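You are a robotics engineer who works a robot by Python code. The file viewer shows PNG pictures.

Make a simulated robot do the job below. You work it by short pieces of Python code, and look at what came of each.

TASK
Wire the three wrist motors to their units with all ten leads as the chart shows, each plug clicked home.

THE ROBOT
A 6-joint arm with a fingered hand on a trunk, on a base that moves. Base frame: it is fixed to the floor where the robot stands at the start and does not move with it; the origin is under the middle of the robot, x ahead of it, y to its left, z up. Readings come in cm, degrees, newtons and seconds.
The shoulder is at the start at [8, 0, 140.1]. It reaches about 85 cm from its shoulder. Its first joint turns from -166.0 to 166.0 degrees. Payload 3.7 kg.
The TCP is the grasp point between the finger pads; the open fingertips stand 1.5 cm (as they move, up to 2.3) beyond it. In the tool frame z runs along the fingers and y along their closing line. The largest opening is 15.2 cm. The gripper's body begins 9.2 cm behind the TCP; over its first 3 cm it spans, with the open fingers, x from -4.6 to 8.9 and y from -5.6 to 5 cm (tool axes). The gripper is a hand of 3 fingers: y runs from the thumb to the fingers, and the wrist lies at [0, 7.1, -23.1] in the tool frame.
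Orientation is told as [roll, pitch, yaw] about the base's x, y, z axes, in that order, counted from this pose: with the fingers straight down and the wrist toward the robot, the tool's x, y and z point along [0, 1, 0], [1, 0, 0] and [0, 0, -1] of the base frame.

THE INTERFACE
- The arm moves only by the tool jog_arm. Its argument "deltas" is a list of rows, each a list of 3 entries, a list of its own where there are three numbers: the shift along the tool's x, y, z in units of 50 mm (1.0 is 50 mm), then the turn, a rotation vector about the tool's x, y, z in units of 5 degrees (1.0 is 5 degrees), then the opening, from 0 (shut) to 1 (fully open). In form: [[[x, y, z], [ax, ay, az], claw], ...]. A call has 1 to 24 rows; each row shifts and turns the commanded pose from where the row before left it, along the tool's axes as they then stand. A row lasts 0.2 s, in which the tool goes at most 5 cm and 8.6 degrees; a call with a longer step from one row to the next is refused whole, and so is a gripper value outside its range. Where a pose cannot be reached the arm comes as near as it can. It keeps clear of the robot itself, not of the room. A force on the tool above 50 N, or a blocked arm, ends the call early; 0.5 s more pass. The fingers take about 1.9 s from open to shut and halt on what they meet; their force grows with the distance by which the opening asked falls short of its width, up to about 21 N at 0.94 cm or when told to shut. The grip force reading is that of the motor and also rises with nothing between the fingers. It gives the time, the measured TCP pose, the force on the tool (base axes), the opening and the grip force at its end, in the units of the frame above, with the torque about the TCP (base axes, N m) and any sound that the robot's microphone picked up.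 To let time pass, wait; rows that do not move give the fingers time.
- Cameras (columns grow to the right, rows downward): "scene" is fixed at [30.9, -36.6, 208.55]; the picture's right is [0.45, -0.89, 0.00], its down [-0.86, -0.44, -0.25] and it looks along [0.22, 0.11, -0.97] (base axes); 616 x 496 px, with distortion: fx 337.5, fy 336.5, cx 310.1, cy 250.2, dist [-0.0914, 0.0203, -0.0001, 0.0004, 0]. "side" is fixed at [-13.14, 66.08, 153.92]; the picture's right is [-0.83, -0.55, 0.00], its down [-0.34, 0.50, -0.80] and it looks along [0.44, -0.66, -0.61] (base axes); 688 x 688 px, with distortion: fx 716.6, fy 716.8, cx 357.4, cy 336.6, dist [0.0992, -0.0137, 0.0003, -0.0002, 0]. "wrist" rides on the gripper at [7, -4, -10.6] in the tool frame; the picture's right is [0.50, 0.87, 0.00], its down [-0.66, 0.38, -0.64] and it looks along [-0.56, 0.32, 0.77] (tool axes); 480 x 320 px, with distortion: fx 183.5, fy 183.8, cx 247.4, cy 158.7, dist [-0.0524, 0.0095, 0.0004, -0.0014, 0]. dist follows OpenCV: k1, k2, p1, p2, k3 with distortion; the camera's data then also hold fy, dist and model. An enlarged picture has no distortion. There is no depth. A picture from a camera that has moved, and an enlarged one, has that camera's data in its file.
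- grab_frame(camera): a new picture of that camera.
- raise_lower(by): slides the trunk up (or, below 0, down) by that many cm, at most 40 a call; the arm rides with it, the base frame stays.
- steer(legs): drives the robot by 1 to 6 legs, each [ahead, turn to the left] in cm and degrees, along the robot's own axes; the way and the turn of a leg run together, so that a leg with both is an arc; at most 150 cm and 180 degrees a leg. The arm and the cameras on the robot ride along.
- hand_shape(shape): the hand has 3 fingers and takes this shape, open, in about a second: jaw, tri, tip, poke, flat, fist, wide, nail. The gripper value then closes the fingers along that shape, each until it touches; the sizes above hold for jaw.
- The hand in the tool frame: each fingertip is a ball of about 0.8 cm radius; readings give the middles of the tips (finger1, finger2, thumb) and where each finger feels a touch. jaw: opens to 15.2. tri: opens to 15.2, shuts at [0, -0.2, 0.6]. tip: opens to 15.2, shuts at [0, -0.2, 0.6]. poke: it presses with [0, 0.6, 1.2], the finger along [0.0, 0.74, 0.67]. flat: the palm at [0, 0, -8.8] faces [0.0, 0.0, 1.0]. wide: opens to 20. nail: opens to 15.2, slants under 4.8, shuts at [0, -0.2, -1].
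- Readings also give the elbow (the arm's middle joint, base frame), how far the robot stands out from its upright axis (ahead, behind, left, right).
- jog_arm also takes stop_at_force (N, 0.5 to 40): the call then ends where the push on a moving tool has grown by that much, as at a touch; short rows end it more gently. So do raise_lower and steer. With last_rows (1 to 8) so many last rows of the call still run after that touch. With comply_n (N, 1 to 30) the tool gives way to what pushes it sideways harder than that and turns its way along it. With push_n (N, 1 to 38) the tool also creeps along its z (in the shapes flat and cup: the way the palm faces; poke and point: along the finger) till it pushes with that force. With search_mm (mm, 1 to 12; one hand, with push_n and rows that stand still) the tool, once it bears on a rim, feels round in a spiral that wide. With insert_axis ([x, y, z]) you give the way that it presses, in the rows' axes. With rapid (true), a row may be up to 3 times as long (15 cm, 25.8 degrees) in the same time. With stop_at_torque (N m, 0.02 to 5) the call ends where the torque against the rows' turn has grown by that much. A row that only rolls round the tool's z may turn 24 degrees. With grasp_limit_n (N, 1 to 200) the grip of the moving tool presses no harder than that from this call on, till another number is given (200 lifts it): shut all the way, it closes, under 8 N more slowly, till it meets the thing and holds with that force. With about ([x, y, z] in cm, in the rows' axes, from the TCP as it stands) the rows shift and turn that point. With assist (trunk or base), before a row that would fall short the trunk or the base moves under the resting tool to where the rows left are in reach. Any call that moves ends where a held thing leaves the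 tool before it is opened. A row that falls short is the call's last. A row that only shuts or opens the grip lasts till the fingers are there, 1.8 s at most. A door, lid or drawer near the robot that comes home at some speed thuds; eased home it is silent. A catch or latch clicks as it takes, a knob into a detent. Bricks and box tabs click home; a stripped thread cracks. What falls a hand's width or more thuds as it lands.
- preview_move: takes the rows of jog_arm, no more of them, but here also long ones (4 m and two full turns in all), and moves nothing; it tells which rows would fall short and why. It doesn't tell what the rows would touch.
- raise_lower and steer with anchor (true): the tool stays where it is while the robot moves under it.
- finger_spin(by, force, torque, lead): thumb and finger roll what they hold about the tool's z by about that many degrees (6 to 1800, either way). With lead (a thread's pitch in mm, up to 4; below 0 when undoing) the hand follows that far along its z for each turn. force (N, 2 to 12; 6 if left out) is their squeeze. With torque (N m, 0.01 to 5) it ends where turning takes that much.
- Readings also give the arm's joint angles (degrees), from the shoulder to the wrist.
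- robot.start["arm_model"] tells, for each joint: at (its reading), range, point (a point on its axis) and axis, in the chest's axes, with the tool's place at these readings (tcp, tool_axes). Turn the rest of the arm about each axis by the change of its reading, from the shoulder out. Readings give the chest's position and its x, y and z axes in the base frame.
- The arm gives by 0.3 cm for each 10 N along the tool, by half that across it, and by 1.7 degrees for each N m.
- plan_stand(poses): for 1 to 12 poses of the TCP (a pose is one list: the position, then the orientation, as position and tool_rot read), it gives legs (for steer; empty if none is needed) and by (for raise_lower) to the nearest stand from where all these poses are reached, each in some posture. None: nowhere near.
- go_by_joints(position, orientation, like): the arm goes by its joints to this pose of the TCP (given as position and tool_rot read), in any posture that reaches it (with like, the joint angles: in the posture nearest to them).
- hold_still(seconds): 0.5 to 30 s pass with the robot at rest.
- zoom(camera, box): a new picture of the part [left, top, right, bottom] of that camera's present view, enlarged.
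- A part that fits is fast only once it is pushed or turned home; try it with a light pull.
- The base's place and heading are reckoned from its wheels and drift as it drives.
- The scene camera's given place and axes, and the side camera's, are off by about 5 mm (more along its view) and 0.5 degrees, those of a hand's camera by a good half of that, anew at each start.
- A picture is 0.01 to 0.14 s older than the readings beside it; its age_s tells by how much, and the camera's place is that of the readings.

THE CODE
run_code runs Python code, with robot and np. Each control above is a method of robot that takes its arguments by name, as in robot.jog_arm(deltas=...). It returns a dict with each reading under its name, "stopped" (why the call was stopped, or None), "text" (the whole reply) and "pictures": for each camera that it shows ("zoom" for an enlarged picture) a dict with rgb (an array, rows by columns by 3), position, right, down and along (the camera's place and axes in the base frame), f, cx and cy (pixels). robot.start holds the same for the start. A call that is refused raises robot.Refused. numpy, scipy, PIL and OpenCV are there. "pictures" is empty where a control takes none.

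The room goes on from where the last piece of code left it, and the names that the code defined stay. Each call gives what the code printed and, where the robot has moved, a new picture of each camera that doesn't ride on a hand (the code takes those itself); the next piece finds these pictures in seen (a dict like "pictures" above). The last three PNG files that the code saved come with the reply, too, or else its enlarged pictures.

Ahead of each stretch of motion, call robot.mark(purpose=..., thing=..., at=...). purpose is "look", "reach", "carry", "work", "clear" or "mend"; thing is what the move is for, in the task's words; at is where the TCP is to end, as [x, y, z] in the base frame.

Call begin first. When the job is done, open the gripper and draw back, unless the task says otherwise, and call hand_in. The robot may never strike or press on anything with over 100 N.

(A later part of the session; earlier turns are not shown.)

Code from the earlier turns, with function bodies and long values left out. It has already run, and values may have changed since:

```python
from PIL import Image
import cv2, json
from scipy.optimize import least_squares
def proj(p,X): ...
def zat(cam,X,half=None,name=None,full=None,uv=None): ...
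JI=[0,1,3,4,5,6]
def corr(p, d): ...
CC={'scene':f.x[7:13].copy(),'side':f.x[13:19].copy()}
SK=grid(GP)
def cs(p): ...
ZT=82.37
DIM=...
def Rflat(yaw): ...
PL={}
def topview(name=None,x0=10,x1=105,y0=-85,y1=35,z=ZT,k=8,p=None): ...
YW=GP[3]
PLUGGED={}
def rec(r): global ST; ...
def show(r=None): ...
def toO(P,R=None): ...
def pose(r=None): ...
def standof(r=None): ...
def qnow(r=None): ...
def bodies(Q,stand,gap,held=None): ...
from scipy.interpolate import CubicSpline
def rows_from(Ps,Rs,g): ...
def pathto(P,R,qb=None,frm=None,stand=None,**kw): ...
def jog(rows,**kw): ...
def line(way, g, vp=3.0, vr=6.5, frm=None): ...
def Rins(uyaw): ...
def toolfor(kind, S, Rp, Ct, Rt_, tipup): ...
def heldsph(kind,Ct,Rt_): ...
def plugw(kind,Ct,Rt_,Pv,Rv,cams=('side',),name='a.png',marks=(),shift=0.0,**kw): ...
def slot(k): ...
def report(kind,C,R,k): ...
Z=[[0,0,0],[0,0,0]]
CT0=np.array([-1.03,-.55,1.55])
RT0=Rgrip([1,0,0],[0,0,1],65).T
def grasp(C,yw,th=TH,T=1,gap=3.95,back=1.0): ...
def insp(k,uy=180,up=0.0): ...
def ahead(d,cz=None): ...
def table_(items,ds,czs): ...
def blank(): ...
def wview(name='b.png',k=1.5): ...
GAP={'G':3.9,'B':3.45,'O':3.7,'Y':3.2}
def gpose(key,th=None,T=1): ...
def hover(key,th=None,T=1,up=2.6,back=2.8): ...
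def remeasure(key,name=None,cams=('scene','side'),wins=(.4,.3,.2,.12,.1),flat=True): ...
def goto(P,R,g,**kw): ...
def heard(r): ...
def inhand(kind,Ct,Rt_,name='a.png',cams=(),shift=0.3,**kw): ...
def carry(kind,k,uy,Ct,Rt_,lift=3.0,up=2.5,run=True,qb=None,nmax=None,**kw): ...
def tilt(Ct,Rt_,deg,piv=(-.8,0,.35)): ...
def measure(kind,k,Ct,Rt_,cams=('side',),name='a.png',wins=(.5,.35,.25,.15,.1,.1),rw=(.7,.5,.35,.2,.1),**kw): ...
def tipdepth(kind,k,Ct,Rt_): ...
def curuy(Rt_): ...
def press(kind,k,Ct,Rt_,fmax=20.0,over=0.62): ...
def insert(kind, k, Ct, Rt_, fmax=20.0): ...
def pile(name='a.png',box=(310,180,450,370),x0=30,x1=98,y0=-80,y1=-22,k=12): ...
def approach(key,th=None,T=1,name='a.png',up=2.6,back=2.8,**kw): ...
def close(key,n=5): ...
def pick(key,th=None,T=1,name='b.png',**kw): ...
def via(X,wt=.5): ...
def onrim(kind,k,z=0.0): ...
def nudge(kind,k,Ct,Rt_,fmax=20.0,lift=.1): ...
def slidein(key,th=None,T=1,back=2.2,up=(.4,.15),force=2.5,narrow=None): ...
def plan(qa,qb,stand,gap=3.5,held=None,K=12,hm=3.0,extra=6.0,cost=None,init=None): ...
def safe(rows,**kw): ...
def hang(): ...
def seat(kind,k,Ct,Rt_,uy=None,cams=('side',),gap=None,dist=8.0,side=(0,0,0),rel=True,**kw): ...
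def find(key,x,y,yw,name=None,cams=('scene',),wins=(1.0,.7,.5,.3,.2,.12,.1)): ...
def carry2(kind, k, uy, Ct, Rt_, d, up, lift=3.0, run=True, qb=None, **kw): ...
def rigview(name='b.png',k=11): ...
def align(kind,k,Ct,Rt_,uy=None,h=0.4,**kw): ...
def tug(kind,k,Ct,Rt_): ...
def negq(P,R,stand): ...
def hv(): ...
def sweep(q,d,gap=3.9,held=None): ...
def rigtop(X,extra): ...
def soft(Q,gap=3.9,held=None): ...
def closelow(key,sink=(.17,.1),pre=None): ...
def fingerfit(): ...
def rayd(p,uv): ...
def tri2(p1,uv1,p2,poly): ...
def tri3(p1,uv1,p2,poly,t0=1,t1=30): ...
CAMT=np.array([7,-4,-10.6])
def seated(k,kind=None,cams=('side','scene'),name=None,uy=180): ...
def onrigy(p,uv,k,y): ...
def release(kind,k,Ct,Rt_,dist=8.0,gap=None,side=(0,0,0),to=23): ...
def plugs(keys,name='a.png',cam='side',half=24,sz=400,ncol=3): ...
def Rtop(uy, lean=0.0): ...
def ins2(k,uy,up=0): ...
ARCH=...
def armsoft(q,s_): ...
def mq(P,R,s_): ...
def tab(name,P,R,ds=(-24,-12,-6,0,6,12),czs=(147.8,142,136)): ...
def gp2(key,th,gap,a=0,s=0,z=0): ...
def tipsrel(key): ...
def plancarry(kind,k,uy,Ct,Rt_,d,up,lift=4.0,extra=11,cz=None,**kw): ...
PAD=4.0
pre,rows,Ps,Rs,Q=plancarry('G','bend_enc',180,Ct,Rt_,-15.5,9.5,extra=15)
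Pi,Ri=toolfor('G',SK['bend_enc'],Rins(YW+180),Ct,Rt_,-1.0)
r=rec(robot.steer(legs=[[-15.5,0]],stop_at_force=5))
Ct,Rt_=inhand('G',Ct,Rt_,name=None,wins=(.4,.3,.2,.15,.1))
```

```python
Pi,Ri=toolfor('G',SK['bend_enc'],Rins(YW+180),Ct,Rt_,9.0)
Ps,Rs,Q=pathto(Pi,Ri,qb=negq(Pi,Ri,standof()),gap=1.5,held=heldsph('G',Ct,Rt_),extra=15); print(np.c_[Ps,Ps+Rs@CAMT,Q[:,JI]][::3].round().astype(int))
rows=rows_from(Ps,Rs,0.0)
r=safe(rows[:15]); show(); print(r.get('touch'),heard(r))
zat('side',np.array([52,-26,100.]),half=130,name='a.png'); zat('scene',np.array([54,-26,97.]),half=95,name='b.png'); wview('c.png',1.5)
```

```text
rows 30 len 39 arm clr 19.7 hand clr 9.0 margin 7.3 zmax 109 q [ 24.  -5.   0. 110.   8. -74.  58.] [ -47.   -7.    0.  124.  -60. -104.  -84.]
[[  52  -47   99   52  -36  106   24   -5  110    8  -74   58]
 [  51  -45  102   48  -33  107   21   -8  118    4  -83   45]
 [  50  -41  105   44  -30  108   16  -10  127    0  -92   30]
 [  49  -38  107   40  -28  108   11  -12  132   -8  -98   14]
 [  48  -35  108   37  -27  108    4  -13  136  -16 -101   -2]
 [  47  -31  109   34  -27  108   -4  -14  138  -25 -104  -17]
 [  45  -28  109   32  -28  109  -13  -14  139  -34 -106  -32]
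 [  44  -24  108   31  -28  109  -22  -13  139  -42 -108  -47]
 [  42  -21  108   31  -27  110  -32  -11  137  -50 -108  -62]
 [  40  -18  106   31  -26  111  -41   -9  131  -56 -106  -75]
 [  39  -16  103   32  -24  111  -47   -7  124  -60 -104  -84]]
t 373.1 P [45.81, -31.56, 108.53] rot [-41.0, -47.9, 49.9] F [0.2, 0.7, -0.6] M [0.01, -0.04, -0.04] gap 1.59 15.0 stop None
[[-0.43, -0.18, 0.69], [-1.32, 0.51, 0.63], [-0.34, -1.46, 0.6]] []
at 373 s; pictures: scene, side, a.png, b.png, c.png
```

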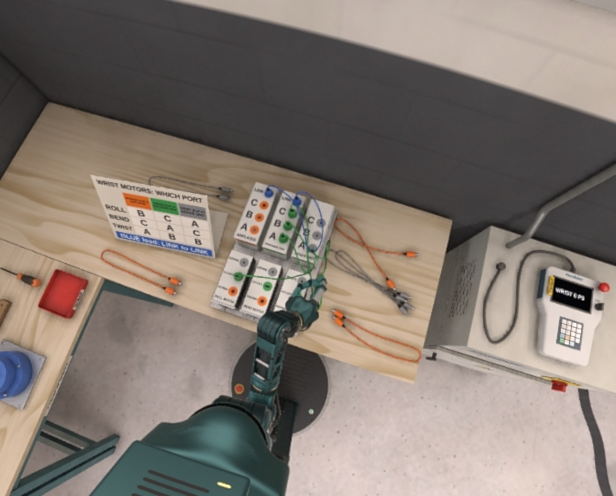

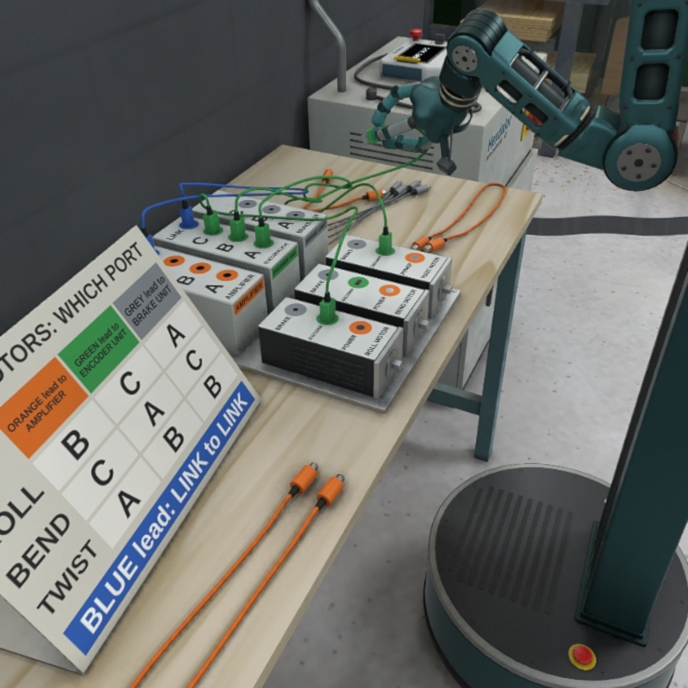

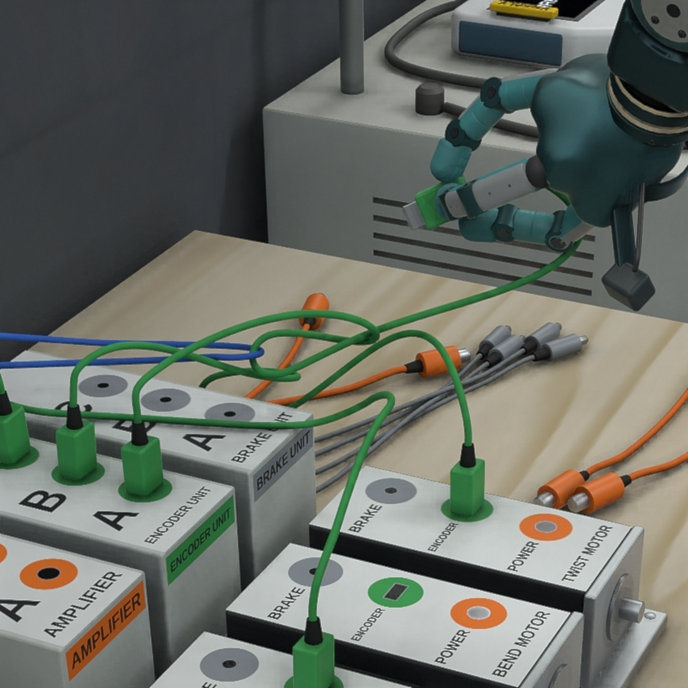

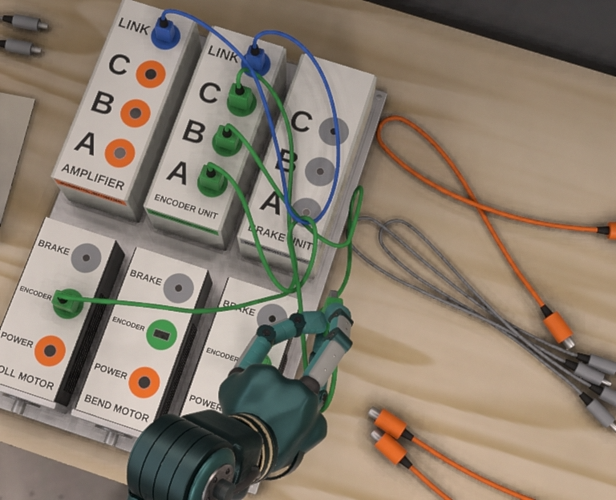

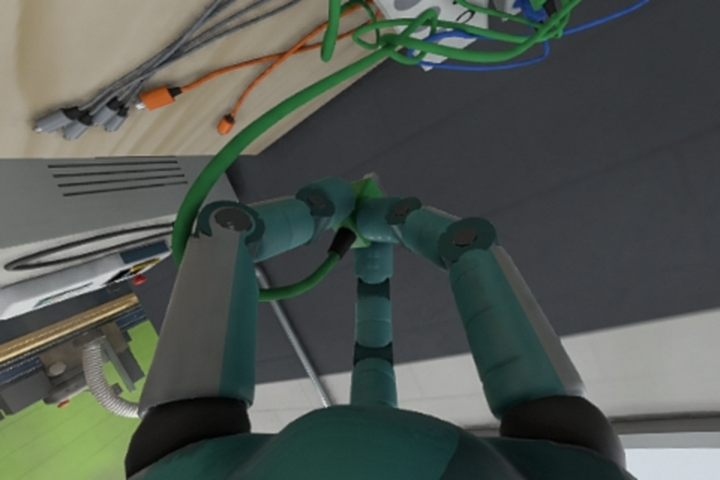

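```python
P2,R2=toolfor('G',SK['bend_enc'],Rins(YW+180),Ct,Rt_,2.6)
r=safe(rows[15:-1]+line([(Ps[-1]-[0,0,1.2],Rs[-1]),(P2,R2)],0.0,vp=[1.8,1.5],frm=(Ps[-2],Rs[-2]))); show(); print(r.get('touch'),heard(r))
Ct,Rt_=measure('G','bend_enc',Ct,Rt_,name='c.png',rw=(1.0,.7,.5,.35,.2,.1))
zat('side',np.array([50,-18,98.]),half=130,name='a.png'); zat('scene',np.array([54,-20,97.]),half=95,name='b.png')
```

```text
t 377.3 P [38.29, -16.18, 96.68] rot [-25.4, 12.0, 125.0] F [0.9, 0.2, -0.8] M [-0.01, 0.01, -0.01] gap 1.6 14.5 stop None
[[-0.5, -0.22, 0.68], [-1.45, 0.5, 0.62], [-0.31, -1.47, 0.54]] []
rings {'bend_pow': 72, 'bend_enc': 72, 'twist_brake': 50, 'bend_brake': 45, 'roll_pow': 50, 'roll_brake': 43, 'brkA': 26} res 0.007 seen-read [ 0.02 -0.   -0.06] rot [ 0.03  0.01 -0.5 ]
(0.016, 159, 196, [108, 88], [[0.0, 0.0]])
tip-socket (rig) [ 0.09 -0.09  2.82] lean 2.7 2.5 u yaw 0.1
theta 64.8 side 0.8 roll -1.0 tips(a,s,u) [[-0.88, 0.07, 1.47], [-1.05, -1.69, 0.37], [-1.08, 1.71, 0.48]]
at 377 s; pictures: scene, side, c.png, a.png, b.png
```

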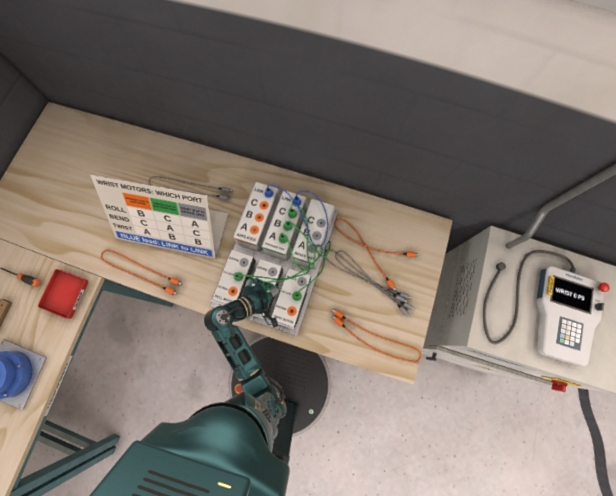

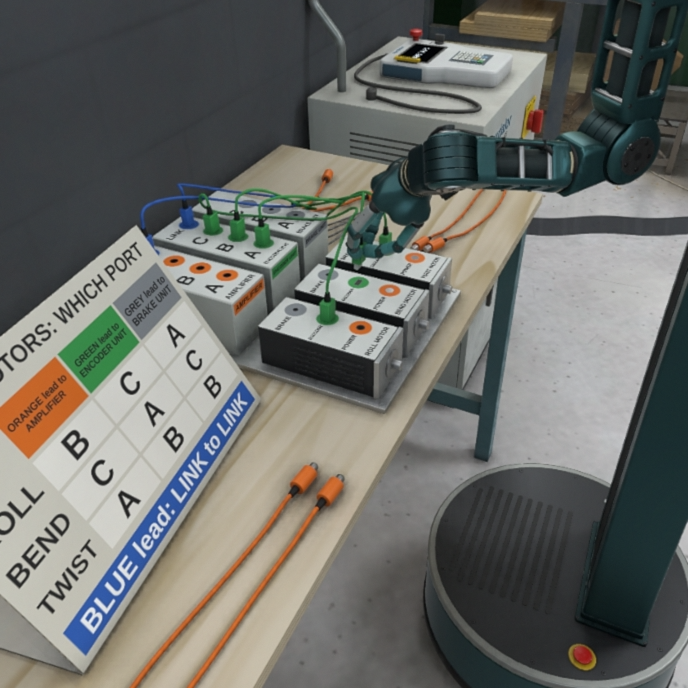

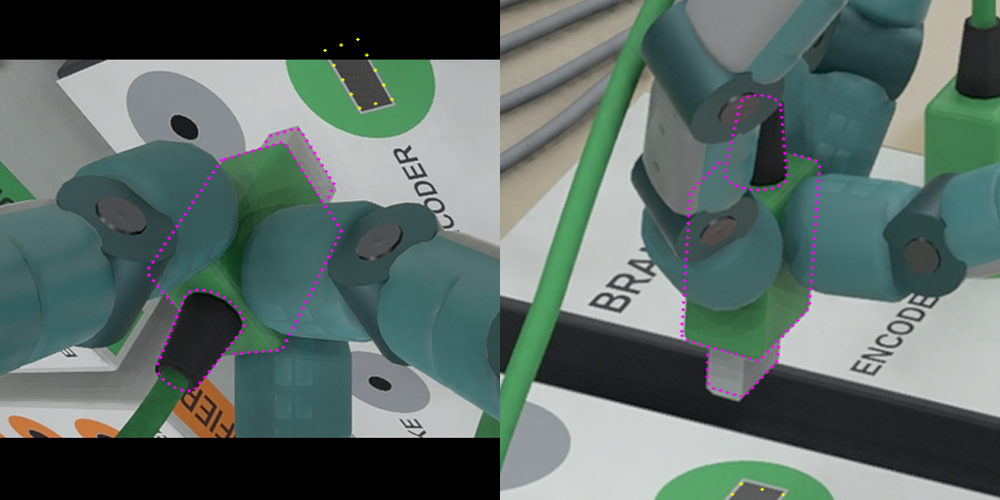

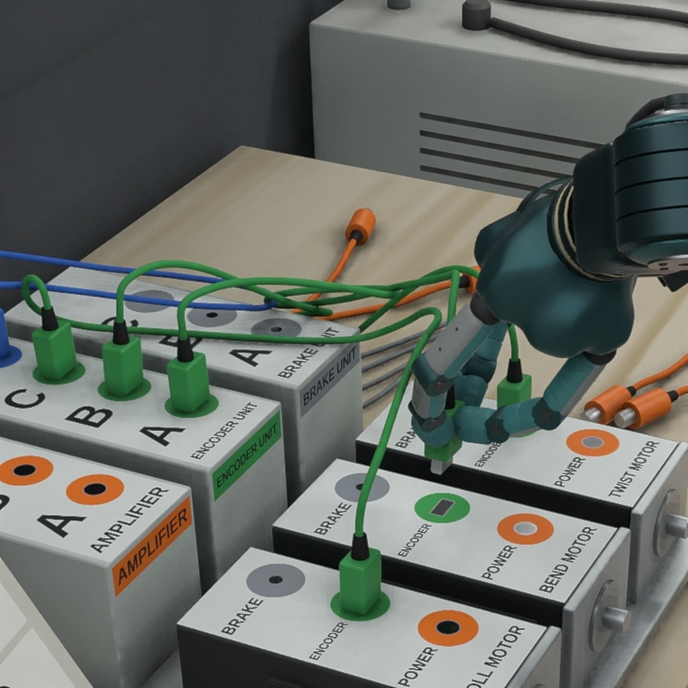

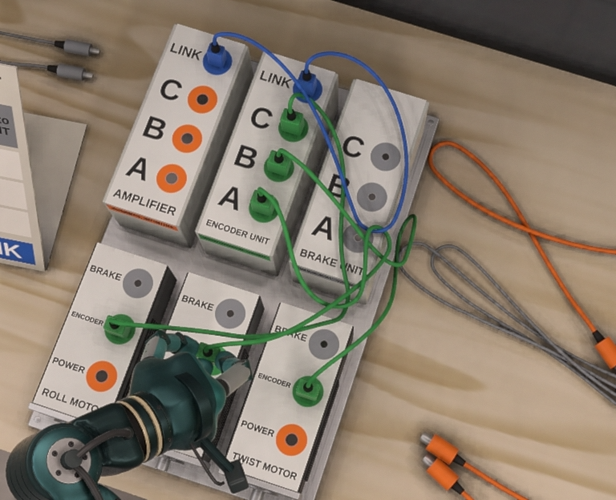

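```python
def tug(kind,k,Ct,Rt_,g=0.0,ex=.28):
    P_,R_=pose(); f=max(0,ST['force'][2]); d=f/17
    way=([(P_+[0,0,d],R_)] if d>.1 else [])+[(P_+[0,0,d+ex],R_)]
    r=jog(line(way,g,vp=[.3,.15][-len(way):])+[Z+[g]]*2)
    F=r.get('mean force',r['force']); e=tipdepth(kind,k,Ct,Rt_); print('tug F',F,'tip',e,heard(r))
    if F[2]>-1.5 and e[2]<-DIM[kind]['Lt']+.3 and d>.1: return tug(kind,k,Ct,Rt_,g,.2)
    return F[2]<=-1.5 and e[2]<-DIM[kind]['Lt']+.38
ok,Ct,Rt_=seat('G','bend_enc',Ct,Rt_,uy=180,gap=3.2)
zat('side',np.array([50,-18,98.]),half=130,name='b.png'); zat('scene',np.array([54,-28,97.]),half=105,name='c.png');
```

```text
rings {'bend_pow': 72, 'bend_enc': 50, 'twist_brake': 54, 'bend_brake': 23, 'roll_pow': 27, 'roll_enc': 23, 'roll_brake': 33, 'brkA': 37} res 0.007 seen-read [ 0.04 -0.01  0.02] rot [ 0.05 -0.04 -0.39]
(0.029, 127, 177, [86, 91], [[0.0, 0.0]])
tip-socket (rig) [-0.03  0.14  0.5 ] lean 0.1 0.1 u yaw -0.7
theta 64.8 side 0.9 roll -0.1 tips(a,s,u) [[-1.0, -0.02, 1.43], [-1.03, -1.68, 0.4], [-1.08, 1.72, 0.45]]
STOPPED: stopped in row 8: the force on the tool changed by as much as was asked; the commanded pose now lies on the row's line, as far along as the tool got
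entered [-0.07 -0.06 -0.58] F [0.3, 0.2, 0.8] []
pressed [-0.07 -0.   -1.11] F [-0.8, -0.2, 10.9] ['heard: snap']
tug F [-0.48, 0.35, -7.35] tip [ 0.12 -0.14 -1.04] []
t 388.1 P [35.01, -16.33, 101.6] rot [-21.6, 12.8, 125.8] F [0.5, 0.1, -0.8] M [0.01, -0.01, 0.03] gap 3.29 0.0 stop None
[]
OK
at 388 s; pictures: scene, side, a.png, b.png, c.png
```

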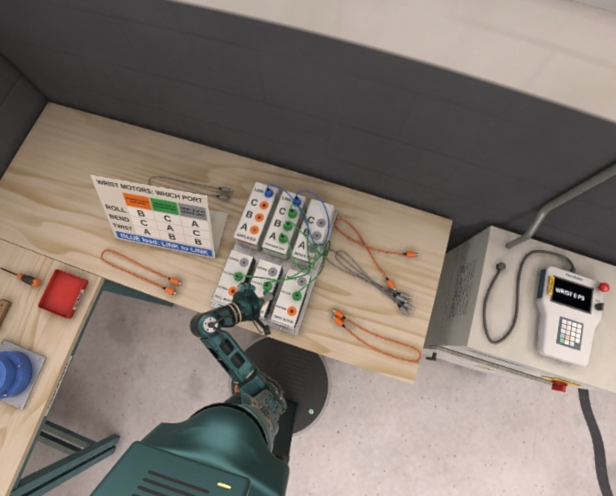

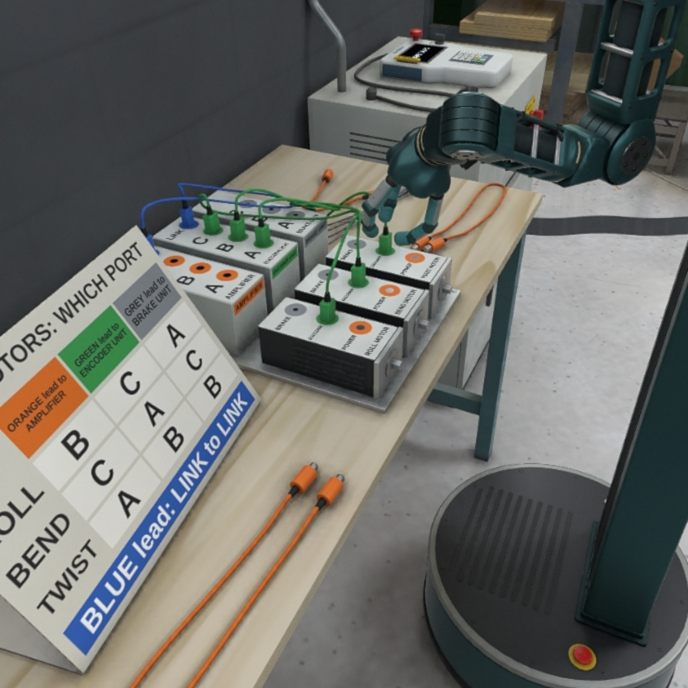

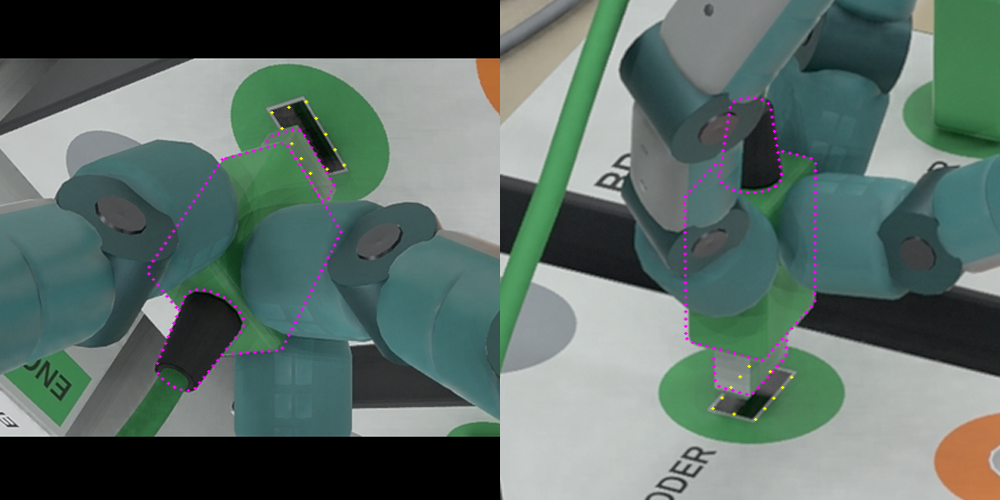

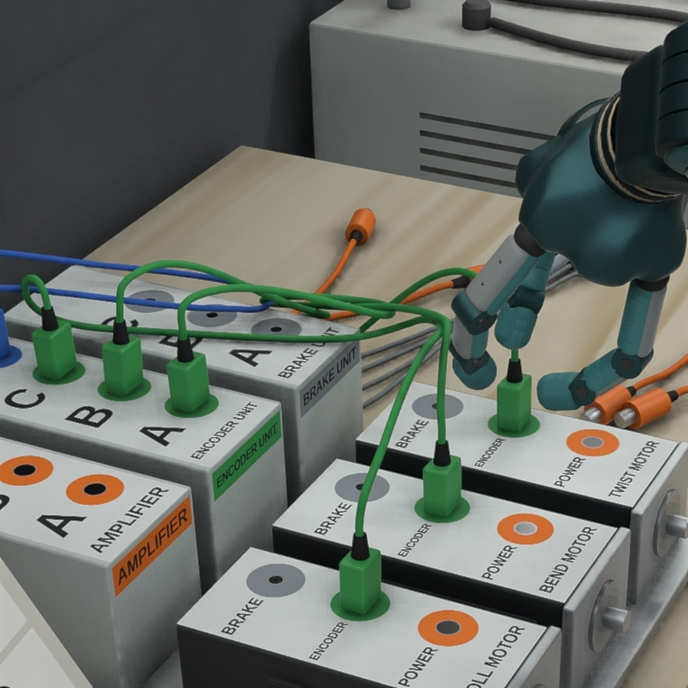

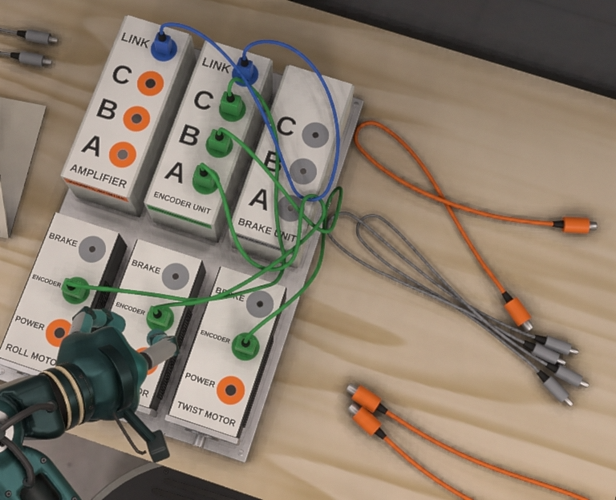

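```python
pb=cs(zat('scene',np.array([57,-21,97.]),half=55,name='b.png')); pa=corr(zat('side',np.array([56,-21,98.]),half=100,name='a.png'),CC['side'])
Image.fromarray(pb['rgb']).resize((1232,1000),Image.LANCZOS).save('b.png'); Image.fromarray(pa['rgb'][170:520]).resize((1376,700),Image.LANCZOS).save('a.png')
for k in ['encA','encB','encC','encL','ampL','bend_enc','twist_enc','roll_enc']: seated(k)
```

```text
encA foot [0.04 0.01 0.13] tip [ 0.03 -0.   -0.95] lean [0.9 0.6] (0.024, 193, 242, [140, 102], [[0.0, 0.0]])
encB foot [ 0.02 -0.07  0.11] tip [ 0.04 -0.05 -0.97] lean [-1.5 -1.3] (0.02, 194, 240, [133, 107], [[0.0, 0.0]])
encC foot [0.01 0.02 0.14] tip [-0.02 -0.01 -0.94] lean [1.7 1.3] (0.024, 200, 253, [140, 113], [[0.0, 0.0]])
encL foot [-0.07 -0.01  0.14] tip [-0.15  0.   -0.96] lean [ 4.1 -0.7] (0.027, 175, 241, [131, 110], [[0.0, 0.0]])
ampL foot [ 0.04 -0.    0.19] tip [-0.    0.07 -0.9 ] lean [ 2.  -3.6] (0.018, 135, 166, [62, 104], [[0.0, 0.0]])
bend_enc foot [ 0.   -0.05  0.11] tip [-0.   -0.06 -0.97] lean [0.3 0.6] (0.023, 191, 243, [139, 104], [[0.0, 0.0]])
twist_enc foot [ 0.02 -0.06  0.1 ] tip [-0.01 -0.02 -0.98] lean [ 1.7 -2.1] (0.022, 187, 223, [139, 84], [[0.0, 0.0]])
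roll_enc foot [-0.02 -0.    0.1 ] tip [-0.02  0.06 -0.98] lean [ 0.5 -3.3] (0.018, 200, 227, [138, 89], [[0.0, 0.0]])
at 388 s; pictures: b.png, a.png
```

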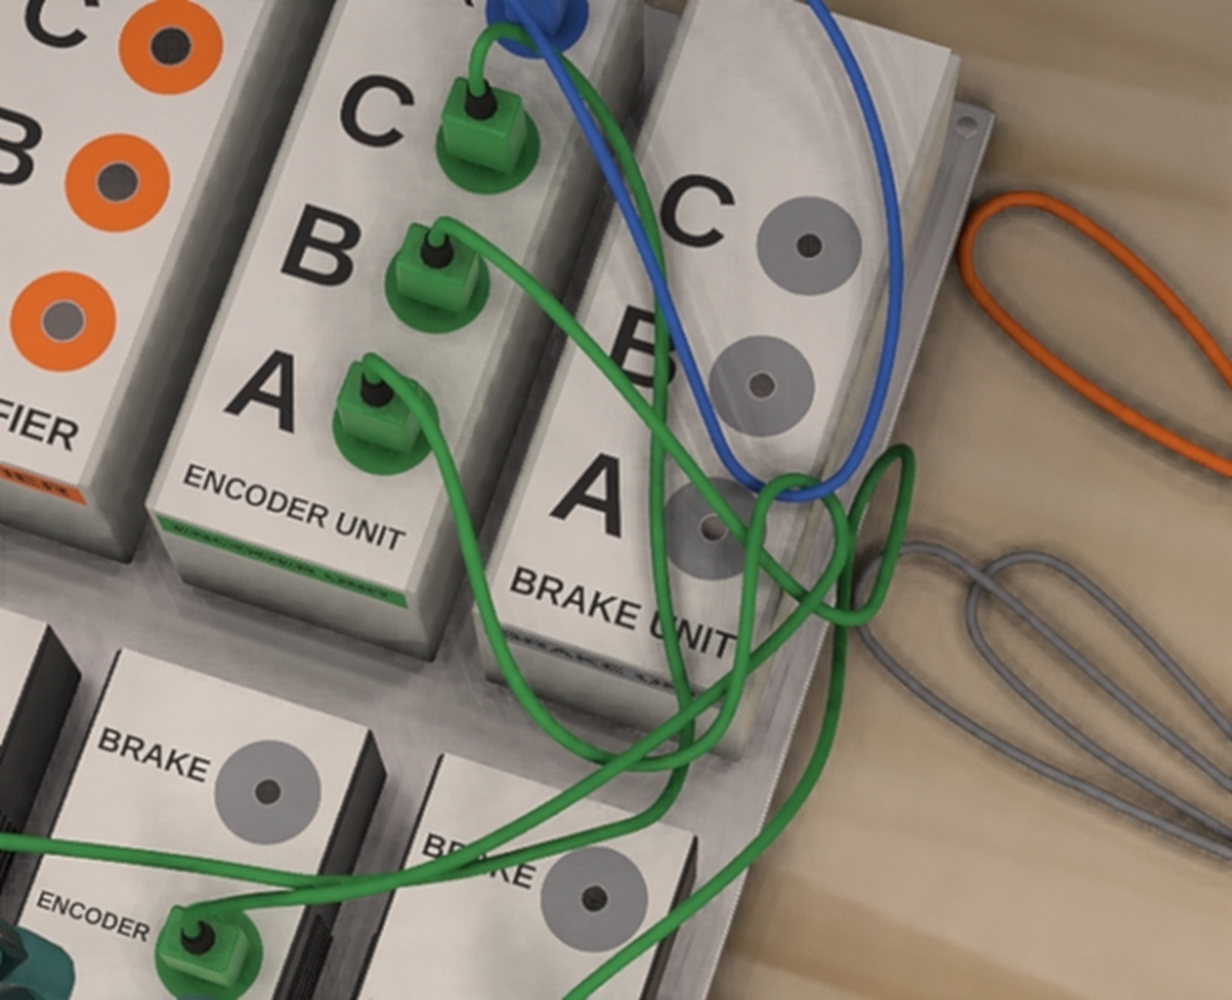

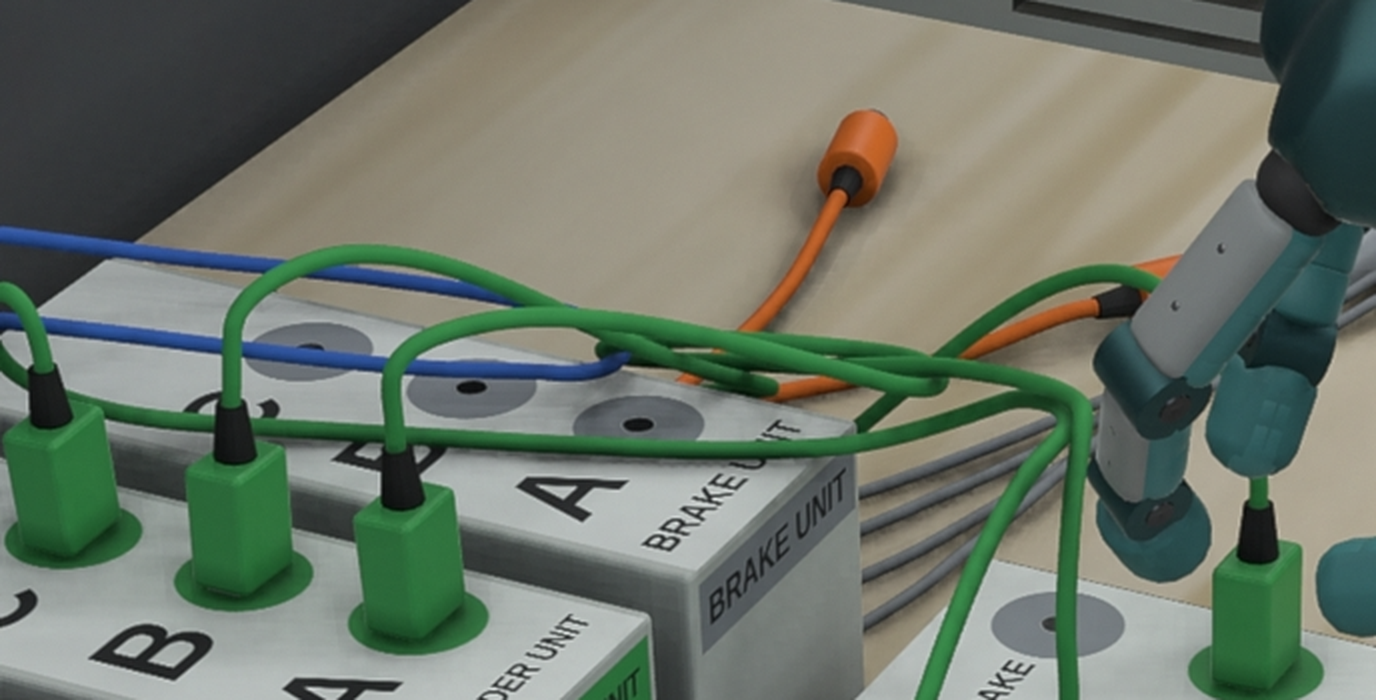

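```python
def dens(poly,n=12):
    poly=np.array(poly,float); t=np.r_[0,np.cumsum(np.linalg.norm(np.diff(poly,axis=0),axis=1))]; return CubicSpline(t,poly)(np.linspace(0,t[-1],n*len(poly)))
def curve3(p1,poly1,p2,poly2,z0,free=(),sm=4.0):
    ry=[rayd(p1,uv) for uv in poly1]; o=ry[0][0]; V=np.array([v for _,v in ry]); S=dens(poly2); z0=np.interp(np.linspace(0,1,len(V)),np.linspace(0,1,len(z0)),z0); wt=np.ones(len(V)); wt[list(free)]=0
    def X_(z): return o+V*((z-o[2])/V[:,2])[:,None]
    def rs(z):
        X=X_(z); d=np.linalg.norm(proj(p2,X)[:,None]-S[None],axis=2).min(1)*wt; t=np.diff(X,axis=0); L=np.linalg.norm(t,axis=1); t/=L[:,None]
        return np.r_[d,sm*np.diff(t[:,2])/np.sqrt((L[1:]+L[:-1])/2),.15*(z-z0)]
    f_=least_squares(rs,z0,loss='soft_l1',f_scale=2); return X_(f_.x)
S2=lambda l:np.array(l,float)/2; A2_=lambda l:np.array(l,float)/2+[0,170]
CAB={}
CAB['G1']=curve3(pb,S2([(372,362),(400,385),(435,430),(465,520),(485,610),(510,685),(555,738),(610,763),(670,762),(715,735),(740,670),(748,590),(758,515),(778,486),(805,483),(832,510),(843,548),(825,590),(770,650),(690,712),(620,765),(540,815),(450,863),(350,888),(260,900),(195,912)]),pa,A2_([(397,440),(393,380),(410,345),(470,322),(560,316),(650,326),(740,347),(830,372),(900,388),(938,385),(935,370),(850,365),(750,362),(660,358),(605,350),(612,340),(680,338),(760,343),(860,350),(960,363),(1030,378),(1075,402),(1080,450),(1070,580),(1068,700)]),[100,102,101,98.5,97,96.5,97,99,100.5,100,97])
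CAB['G3']=curve3(pb,S2([(445,224),(480,242),(560,318),(650,412),(720,505),(770,565),(820,610),(855,620),(880,595),(900,520),(908,460),(895,452),(865,485),(850,540),(843,620),(830,740),(800,795),(740,865),(650,940),(570,998)]),pa,A2_([(233,400),(233,320),(262,280),(330,254),(400,253),(470,272),(550,305),(620,338),(690,368),(750,383),(778,387),(820,440),(862,425),(930,370),(1000,310),(1070,278),(1120,272),(1160,290),(1230,380),(1258,490)]),[100,102,100,97,94,90,88,89,93,98,98],free=range(8,15))
CAB['G2']=curve3(pb,S2([(480,50),(500,32),(540,40),(590,100),(635,180),(658,270),(660,400),(657,540),(668,630),(685,700),(682,770),(660,812),(600,835),(480,865),(370,883),(290,880),(150,858),(0,842)]),pa,A2_([(45,365),(35,310),(5,287),(-12,310),(0,350),(30,385),(110,412),(200,423),(400,437),(600,446),(760,450),(870,440),(950,415),(1010,398),(1050,402),(1062,425),(1020,480),(975,570),(930,700)]),[100,99,96,94.5,94.5,95,97,99,100,99])
CAB['B']=curve3(pb,S2([(520,10),(570,95),(620,200),(670,320),(715,440),(745,482),(790,496),(835,480),(870,425),(890,340),(895,240),(880,150),(850,60),(815,0)]),pa,A2_([(-200,300),(0,322),(150,338),(300,354),(450,368),(560,373),(610,367),(628,355),(570,310),(480,292),(300,268),(150,250),(0,236),(-200,220)]),[100,99,97,97,98,99])
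for k,v in CAB.items(): print(k,np.round(v,1).tolist())
def cabview(name='a.png',extra=(),x0=28,x1=82,y0=-42,y1=6,k=16):
    im=np.full((int((x1-x0)*k),int((y1-y0)*k),3),40,np.uint8); px=lambda X:(int((y1-X[1])*k),int((x1-X[0])*k))
    for n,S in SK.items(): cv2.circle(im,px(S),int(1.7*k),(110,110,110),1); cv2.circle(im,px(S),int((1.1 if n in PLUGGED else .35)*k),(200,200,200),-1)
    for n,X in CAB.items():
        col={'G':(60,200,60),'B':(80,120,255),'O':(255,140,30),'Y':(190,190,190)}[n[0]]; cv2.polylines(im,[np.array([px(p) for p in dens(X,5)])],False,col,3)
        for p in X[::2]: cv2.putText(im,'%.0f'%p[2],px(p),0,.4,(255,255,0),1)
    for X,r_ in extra: cv2.circle(im,px(X),int(r_*k),(255,80,200),1); cv2.putText(im,'%.0f'%X[2],px(X),0,.35,(255,150,220),1)
    Image.fromarray(im).save(name)
cabview()
```

```text
G1 [[57.9, -13.1, 100.3], [57.5, -14.2, 100.7], [56.8, -15.8, 100.5], [54.9, -17.8, 99.9], [52.9, -19.5, 98.9], [51.1, -21.2, 99.0], [50.4, -23.0, 98.2], [50.7, -24.7, 97.3], [51.7, -26.3, 96.4], [53.2, -27.1, 95.8], [55.4, -26.8, 95.5], [57.8, -25.9, 95.3], [60.1, -25.1, 95.5], [61.4, -25.2, 94.7], [62.0, -25.9, 94.3], [61.6, -27.0, 94.2], [60.7, -27.8, 93.9], [59.2, -27.9, 94.1], [56.5, -27.3, 95.0], [53.5, -26.0, 95.3], [50.8, -25.0, 97.1], [48.2, -23.7, 98.2], [45.5, -22.1, 99.2], [43.5, -19.9, 99.5], [42.1, -17.6, 98.9], [41.1, -15.7, 97.2]]
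G3 [[63.1, -12.8, 99.4], [62.6, -14.3, 100.9], [61.7, -17.5, 100.2], [60.9, -20.9, 98.0], [59.8, -23.9, 95.6], [59.2, -26.0, 94.0], [58.8, -28.0, 93.0], [59.2, -29.1, 92.3], [60.4, -29.4, 91.6], [63.4, -28.8, 90.2], [65.5, -28.1, 89.5], [65.6, -27.6, 89.4], [64.2, -27.2, 89.2], [62.3, -27.6, 89.3], [59.6, -28.6, 90.0], [55.1, -30.1, 93.1], [52.6, -30.2, 95.8], [49.5, -29.7, 97.9], [46.2, -28.3, 98.7], [43.7, -27.0, 98.1]]
G2 [[68.4, -11.3, 100.0], [69.4, -11.4, 99.4], [69.9, -12.6, 99.1], [69.8, -14.3, 96.2], [68.7, -16.4, 94.1], [66.4, -18.4, 93.6], [62.6, -20.4, 93.5], [58.4, -22.4, 93.6], [55.9, -24.1, 93.6], [54.1, -25.5, 93.6], [51.9, -26.5, 94.6], [50.3, -26.6, 95.5], [48.7, -25.4, 96.6], [46.2, -22.6, 96.8], [44.0, -20.2, 99.0], [42.9, -18.3, 100.1], [41.5, -14.5, 101.1], [40.2, -10.0, 99.1]]
B [[69.9, -11.9, 100.8], [68.4, -14.4, 99.9], [67.1, -16.7, 96.5], [64.6, -19.8, 95.5], [61.9, -22.7, 94.7], [61.2, -24.1, 94.3], [61.5, -25.6, 93.7], [62.9, -26.5, 92.8], [65.3, -26.7, 92.0], [68.3, -25.9, 91.6], [71.5, -24.6, 91.7], [73.9, -22.8, 92.1], [76.1, -20.6, 92.8], [77.2, -18.8, 93.5]]
at 388 s; pictures: a.png
```

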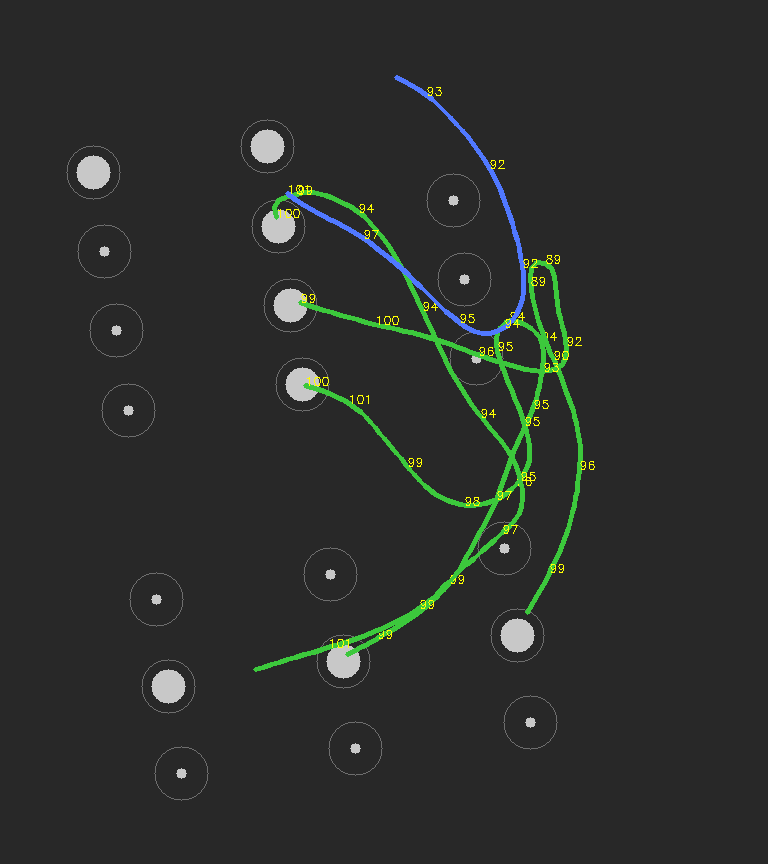

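```python
CAB['B']=np.vstack([CAB['B'][:6],curve3(pb,S2([(790,496),(835,480),(870,425),(890,340),(895,240),(880,150),(850,60),(815,0)]),pa,A2_([(628,355),(570,310),(480,292),(300,268),(150,250),(0,236),(-200,220)]),[95,96,98,99])]); print(CAB['B'].round(1).tolist())
for k in ['Y1a','Y1b','Y2a','Y2b']: remeasure(k,None,cams=('scene',),wins=(.5,.3,.2,.12,.1))
find('O1b',62.8,-56.3,-120); find('O1a',74.3,-56,-72)
kind,C,yw=PL['Y1b']
for k in ['Y1a','Y2a','Y2b','O1b']: print(k,(Rflat(yw).T@(PL[k][1]-C)).round(2),round(PL[k][2]-yw))
topview('a.png',x0=50,x1=68,y0=-70,y1=-44,k=40,z=ZT+.8,p=cs(zat('scene',np.array([59,-57,83.]),half=45)))
zat('side',np.array([59,-61,83.]),half=35,name='b.png');
```

```text
[[69.9, -11.9, 100.8], [68.4, -14.4, 99.9], [67.1, -16.7, 96.5], [64.6, -19.8, 95.5], [61.9, -22.7, 94.7], [61.2, -24.1, 94.3], [61.4, -25.6, 94.3], [62.6, -26.6, 93.8], [64.7, -26.8, 94.1], [67.5, -26.2, 94.1], [70.6, -24.9, 94.3], [72.9, -23.1, 94.8], [75.0, -21.0, 95.4], [76.1, -19.2, 96.1]]
Y1a moved [-0.01  0.    0.  ] yaw -110.2 -> -110.2 (0.011, 140, 157, [157], [])
Y1b moved [-0.04  0.01  0.  ] yaw -91.7 -> -91.7 (0.016, 128, 153, [153], [])
Y2a moved [-0.05 -0.    0.  ] yaw -86.4 -> -86.5 (0.026, 118, 153, [153], [])
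Y2b moved [-0.14 -0.17  0.  ] yaw -79.6 -> -82.6 (0.018, 127, 150, [150], [])
O1b moved [-0.58  0.15  0.  ] yaw -120.0 -> -121.3 (0.015, 73, 86, [86], [])
O1a moved [-0.26 -0.72  0.  ] yaw -72.0 -> -47.6 (0.037, 16, 27, [27], [])
Y1a [-0.7  -2.29  0.  ] -19
Y2a [-3.73  1.11  0.  ] 5
Y2b [-2.86  2.9   0.  ] 9
O1b [-8.23  3.82  0.25] -30
at 388 s; pictures: a.png, b.png
```

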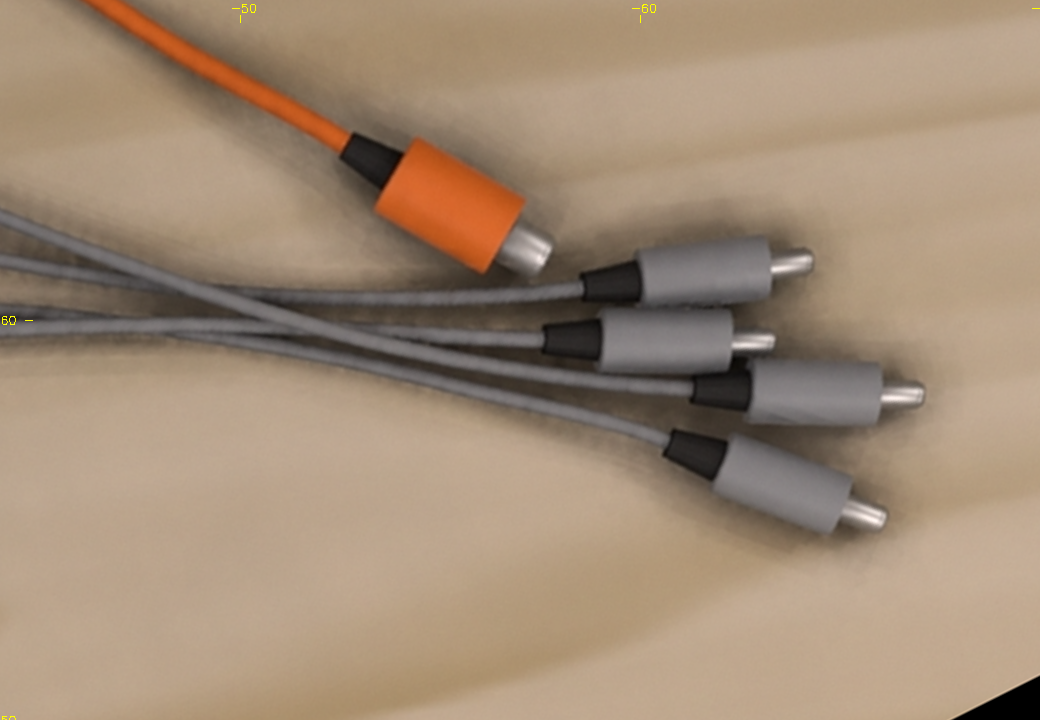

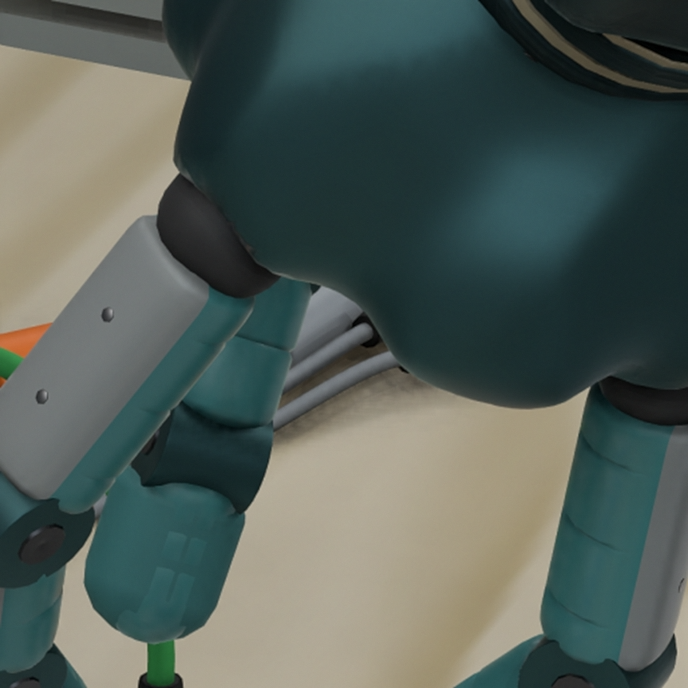

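```python
def mkarch(r=.3):
    global ARCH
    ARCH=[np.r_[p,r] for X in CAB.values() for p in dens(X,2)]+[np.array(a,float) for a in [(72,-3,101,1),(71,-7,101.5,1),(76,-13,100,1),(39.5,-6,97,.5)]]
mkarch(); PAD=2.0
PL['tmp']=('Y',PL['Y1b'][1]+Rflat(PL['Y1b'][2])[:,0]*4,PL['Y1b'][2])
DS=(-3,0,3,6); CZ=(144,140,136,132)
for key in ['tmp','Y1a','Y2a','Y2b']:
    for t_ in (40,50): tab('%s %d'%(key,t_),*gpose(key,t_),ds=DS,czs=CZ)
Cx,Rx=tilt(CT0,RT0,-12)
for k,uys in [('twist_brake',(250,270,290)),('bend_brake',(270,290)),('brkB',(250,270)),('brkC',(250,270))]:
    for uy in uys: tab('%s %d'%(k,uy),*ins2(k,uy),ds=DS,czs=CZ)
blank()
```

```text
tmp 40              --         --      23/ 17/17  34/ 17/15 |  10/ 17/19  29/ 17/16  40/ 17/14  48/ 15/12 |  32/ 17/16  43/ 15/14  51/ 13/12  56/ 12/11 |  43/ 14/14  52/ 12/13  51/ 10/12  48/  8/10
tmp 50              --         --      19/ 15/15  32/ 15/13 |   4/ 15/16  27/ 15/14  39/ 15/13  47/ 14/11 |  31/ 15/14  42/ 14/13  51/ 12/11  58/ 10/10 |  43/ 12/13  53/ 10/12  58/  8/10  56/  7/ 9
Y1a 40              --       6/ 17/15  26/ 17/14  31/ 17/12 |  14/ 17/15  26/ 17/13  31/ 16/11  35/ 14/10 |  26/ 16/13  31/ 14/11  34/ 12/10  38/ 10/ 9 |  30/ 12/11  33/ 10/10  36/  8/ 9  40/  7/ 8
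Y1a 50              --         --       5/ 15/11  16/ 15/11 |     --      12/ 15/11  20/ 14/10  25/ 13/ 8 |  16/ 15/11  22/ 13/ 9  27/ 11/ 8  31/  9/ 7 |  24/ 12/ 9  28/  9/ 8  32/  7/ 7  35/  6/ 7
Y2a 40              --      27/ 17/13  38/ 17/12  47/ 16/11 |  31/ 17/13  42/ 16/12  51/ 14/11  59/ 13/10 |  44/ 14/12  53/ 12/11  56/ 10/10  53/  9/ 9 |  53/ 10/11  50/  9/10  47/  7/ 9  45/  5/ 7
Y2a 50              --      21/ 14/10  35/ 14/ 9  44/ 13/ 9 |  27/ 14/10  40/ 13/ 9  49/ 12/ 8  57/ 11/ 8 |  42/ 13/ 9  52/ 11/ 8  56/  9/ 8  60/  8/ 7 |  52/  9/ 8  55/  7/ 8  55/  6/ 7  53/  5/ 7
Y2b 40              --      17/ 17/15  32/ 17/13  42/ 17/12 |  22/ 17/14  36/ 17/13  46/ 15/11  54/ 13/10 |  38/ 15/13  48/ 13/11  57/ 11/10  54/ 10/ 9 |  48/ 12/12  52/ 10/11  48/  8/10  46/  6/ 8
Y2b 50              --      12/ 15/12  30/ 15/11  40/ 14/10 |  20/ 15/11  35/ 14/10  45/ 13/ 9  53/ 12/ 9 |  37/ 14/10  48/ 12/ 9  57/ 10/ 9  63/  8/ 8 |  49/ 10/ 9  58/  8/ 9  56/  6/ 8  54/  5/ 7
twist_brake 250  25/ 16/12  26/ 16/12  28/ 16/12  24/ 16/12 |  17/ 15/12  18/ 14/12  20/ 14/12  22/ 14/11 |  10/ 13/12  11/ 12/12  12/ 12/11  14/ 12/11 |   3/ 11/11   3/ 10/11   4/ 10/11   6/  9/10
twist_brake 270  34/ 17/12  31/ 17/12  28/ 16/12  25/ 16/11 |  30/ 15/12  27/ 14/12  24/ 13/11  21/ 13/10 |  23/ 12/11  22/ 11/11  21/ 10/10  18/  9/10 |  16/  9/11  15/  8/10  14/  7/ 9  14/  6/ 8
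twist_brake 290  21/ 17/12  18/ 17/11  15/ 16/11  12/ 15/10 |  17/ 16/11  14/ 14/10  11/ 13/10   9/ 12/ 9 |  14/ 12/10  11/ 11/ 9   8/  9/ 9   6/  8/ 8 |  11/  9/ 9   8/  7/ 9   6/  6/ 8   3/  5/ 7
bend_brake 270   28/ 11/ 5  27/ 11/ 5  28/ 11/ 5  28/ 11/ 5 |  20/ 11/ 5  20/ 11/ 5  20/ 11/ 5  21/ 11/ 5 |  13/ 11/ 5  12/ 10/ 5  12/ 10/ 5  13/ 10/ 5 |   6/  8/ 4   5/  8/ 4   5/  7/ 4   5/  7/ 4
bend_brake 290   32/ 12/ 6  30/ 12/ 5  29/ 11/ 5  27/ 11/ 5 |  28/ 11/ 5  27/ 11/ 4  25/ 10/ 4  23/ 10/ 4 |  25/ 10/ 4  23/  9/ 4  21/  9/ 3  20/  8/ 3 |  19/  7/ 3  17/  6/ 3  16/  5/ 2  15/  4/ 2
brkB 250         27/ 17/11  23/ 16/10  21/ 16/10  20/ 15/ 9 |  18/ 16/10  15/ 15/ 9  13/ 13/ 8  12/ 12/ 7 |  10/ 13/ 8   8/ 11/ 7   6/  9/ 6   5/  8/ 5 |   4/ 10/ 7   2/  8/ 6   0/  6/ 5     --    
brkB 270            --      24/ 20/15  39/ 19/13  37/ 17/11 |  19/ 20/14  37/ 18/12  33/ 15/ 9  30/ 13/ 8 |  32/ 17/11  29/ 14/ 9  25/ 12/ 7  22/ 10/ 5 |  27/ 14/ 9  22/ 12/ 7  19/ 10/ 5  16/  8/ 4
brkC 250         15/ 18/14  31/ 18/12  25/ 17/11  22/ 15/ 9 |  26/ 18/12  20/ 16/10  17/ 14/ 8  14/ 12/ 7 |  17/ 15/ 9  13/ 13/ 7  10/ 11/ 6   8/  9/ 5 |  10/ 12/ 7   6/ 10/ 5   4/  8/ 4   2/  7/ 3
brkC 270            --         --         --      29/ 20/13 |     --         --      26/ 19/12  36/ 16/ 9 |     --      18/ 19/13  33/ 15/ 9  28/ 12/ 6 |     --      30/ 15/ 9  25/ 12/ 6  21/  9/ 4
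at 388 s; pictures: a.png
```

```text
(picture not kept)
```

```python
th=42; s139=ahead(0,139.0); dz=standof()[3]-139.0; GAP['Y']=2.9
Ph,Rh=gp2('Y1b',th,2.9,-2.2,0,3.2); qb=negq(Ph,Rh,s139)
PAD=3.0; Ps,Rs,Q=pathto(Ph+[0,0,dz],Rh,qb=qb,gap=2.9,extra=9); PAD=2.0
print(np.c_[Ps,Ps+Rs@CAMT,Q[:,JI]][::3].round().astype(int)); print(soft(Q,2.9).round(1))
```

```text
rows 39 len 56 arm clr 17.8 hand clr 6.7 margin 5.1 zmax 108 q [ -53.   -9.    0.  124.  -61. -110.  -82.] [ 32.  25.   0.  68.  -5. -55. 119.]
[[  36  -16  102   29  -24  110  -53   -9  124  -61 -110  -82]
 [  36  -17  104   27  -25  109  -52  -14  132  -59 -108  -66]
 [  38  -19  106   27  -26  108  -48  -18  136  -55 -108  -48]
 [  40  -21  107   28  -25  107  -42  -18  136  -51 -108  -31]
 [  43  -24  108   30  -24  106  -35  -17  135  -47 -108  -13]
 [  45  -27  108   33  -23  106  -28  -16  133  -42 -106    4]
 [  47  -30  108   37  -22  106  -21  -13  130  -36 -104   20]
 [  49  -34  108   42  -23  106  -14   -9  125  -30 -100   36]
 [  51  -38  106   47  -25  106   -6   -5  119  -25  -95   52]
 [  53  -43  104   53  -29  106    2    0  111  -21  -88   67]
 [  55  -48  102   58  -35  106   10    5  102  -17  -80   82]
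 [  56  -53  100   62  -43  107   18   12   91  -13  -72   95]
 [  57  -58   98   65  -51  107   26   19   79   -9  -63  109]
 [  58  -61   96   65  -58  107   32   25   68   -5  -55  119]]
[ 1.4  1.5  1.9  2.5  3.1  3.3  3.1  3.   3.1  3.5  3.3  3.1  3.   3.   3.   3.   3.2  3.4  3.5  3.3  3.3  3.2  2.9  3.1  3.8  4.5  4.9  5.6  6.5  7.2  7.9  8.8 10.1 11.3 12.8 13.4 14.2 15.2 16.5
 16.9]
at 388 s; pictures: none, as the robot has not moved
```

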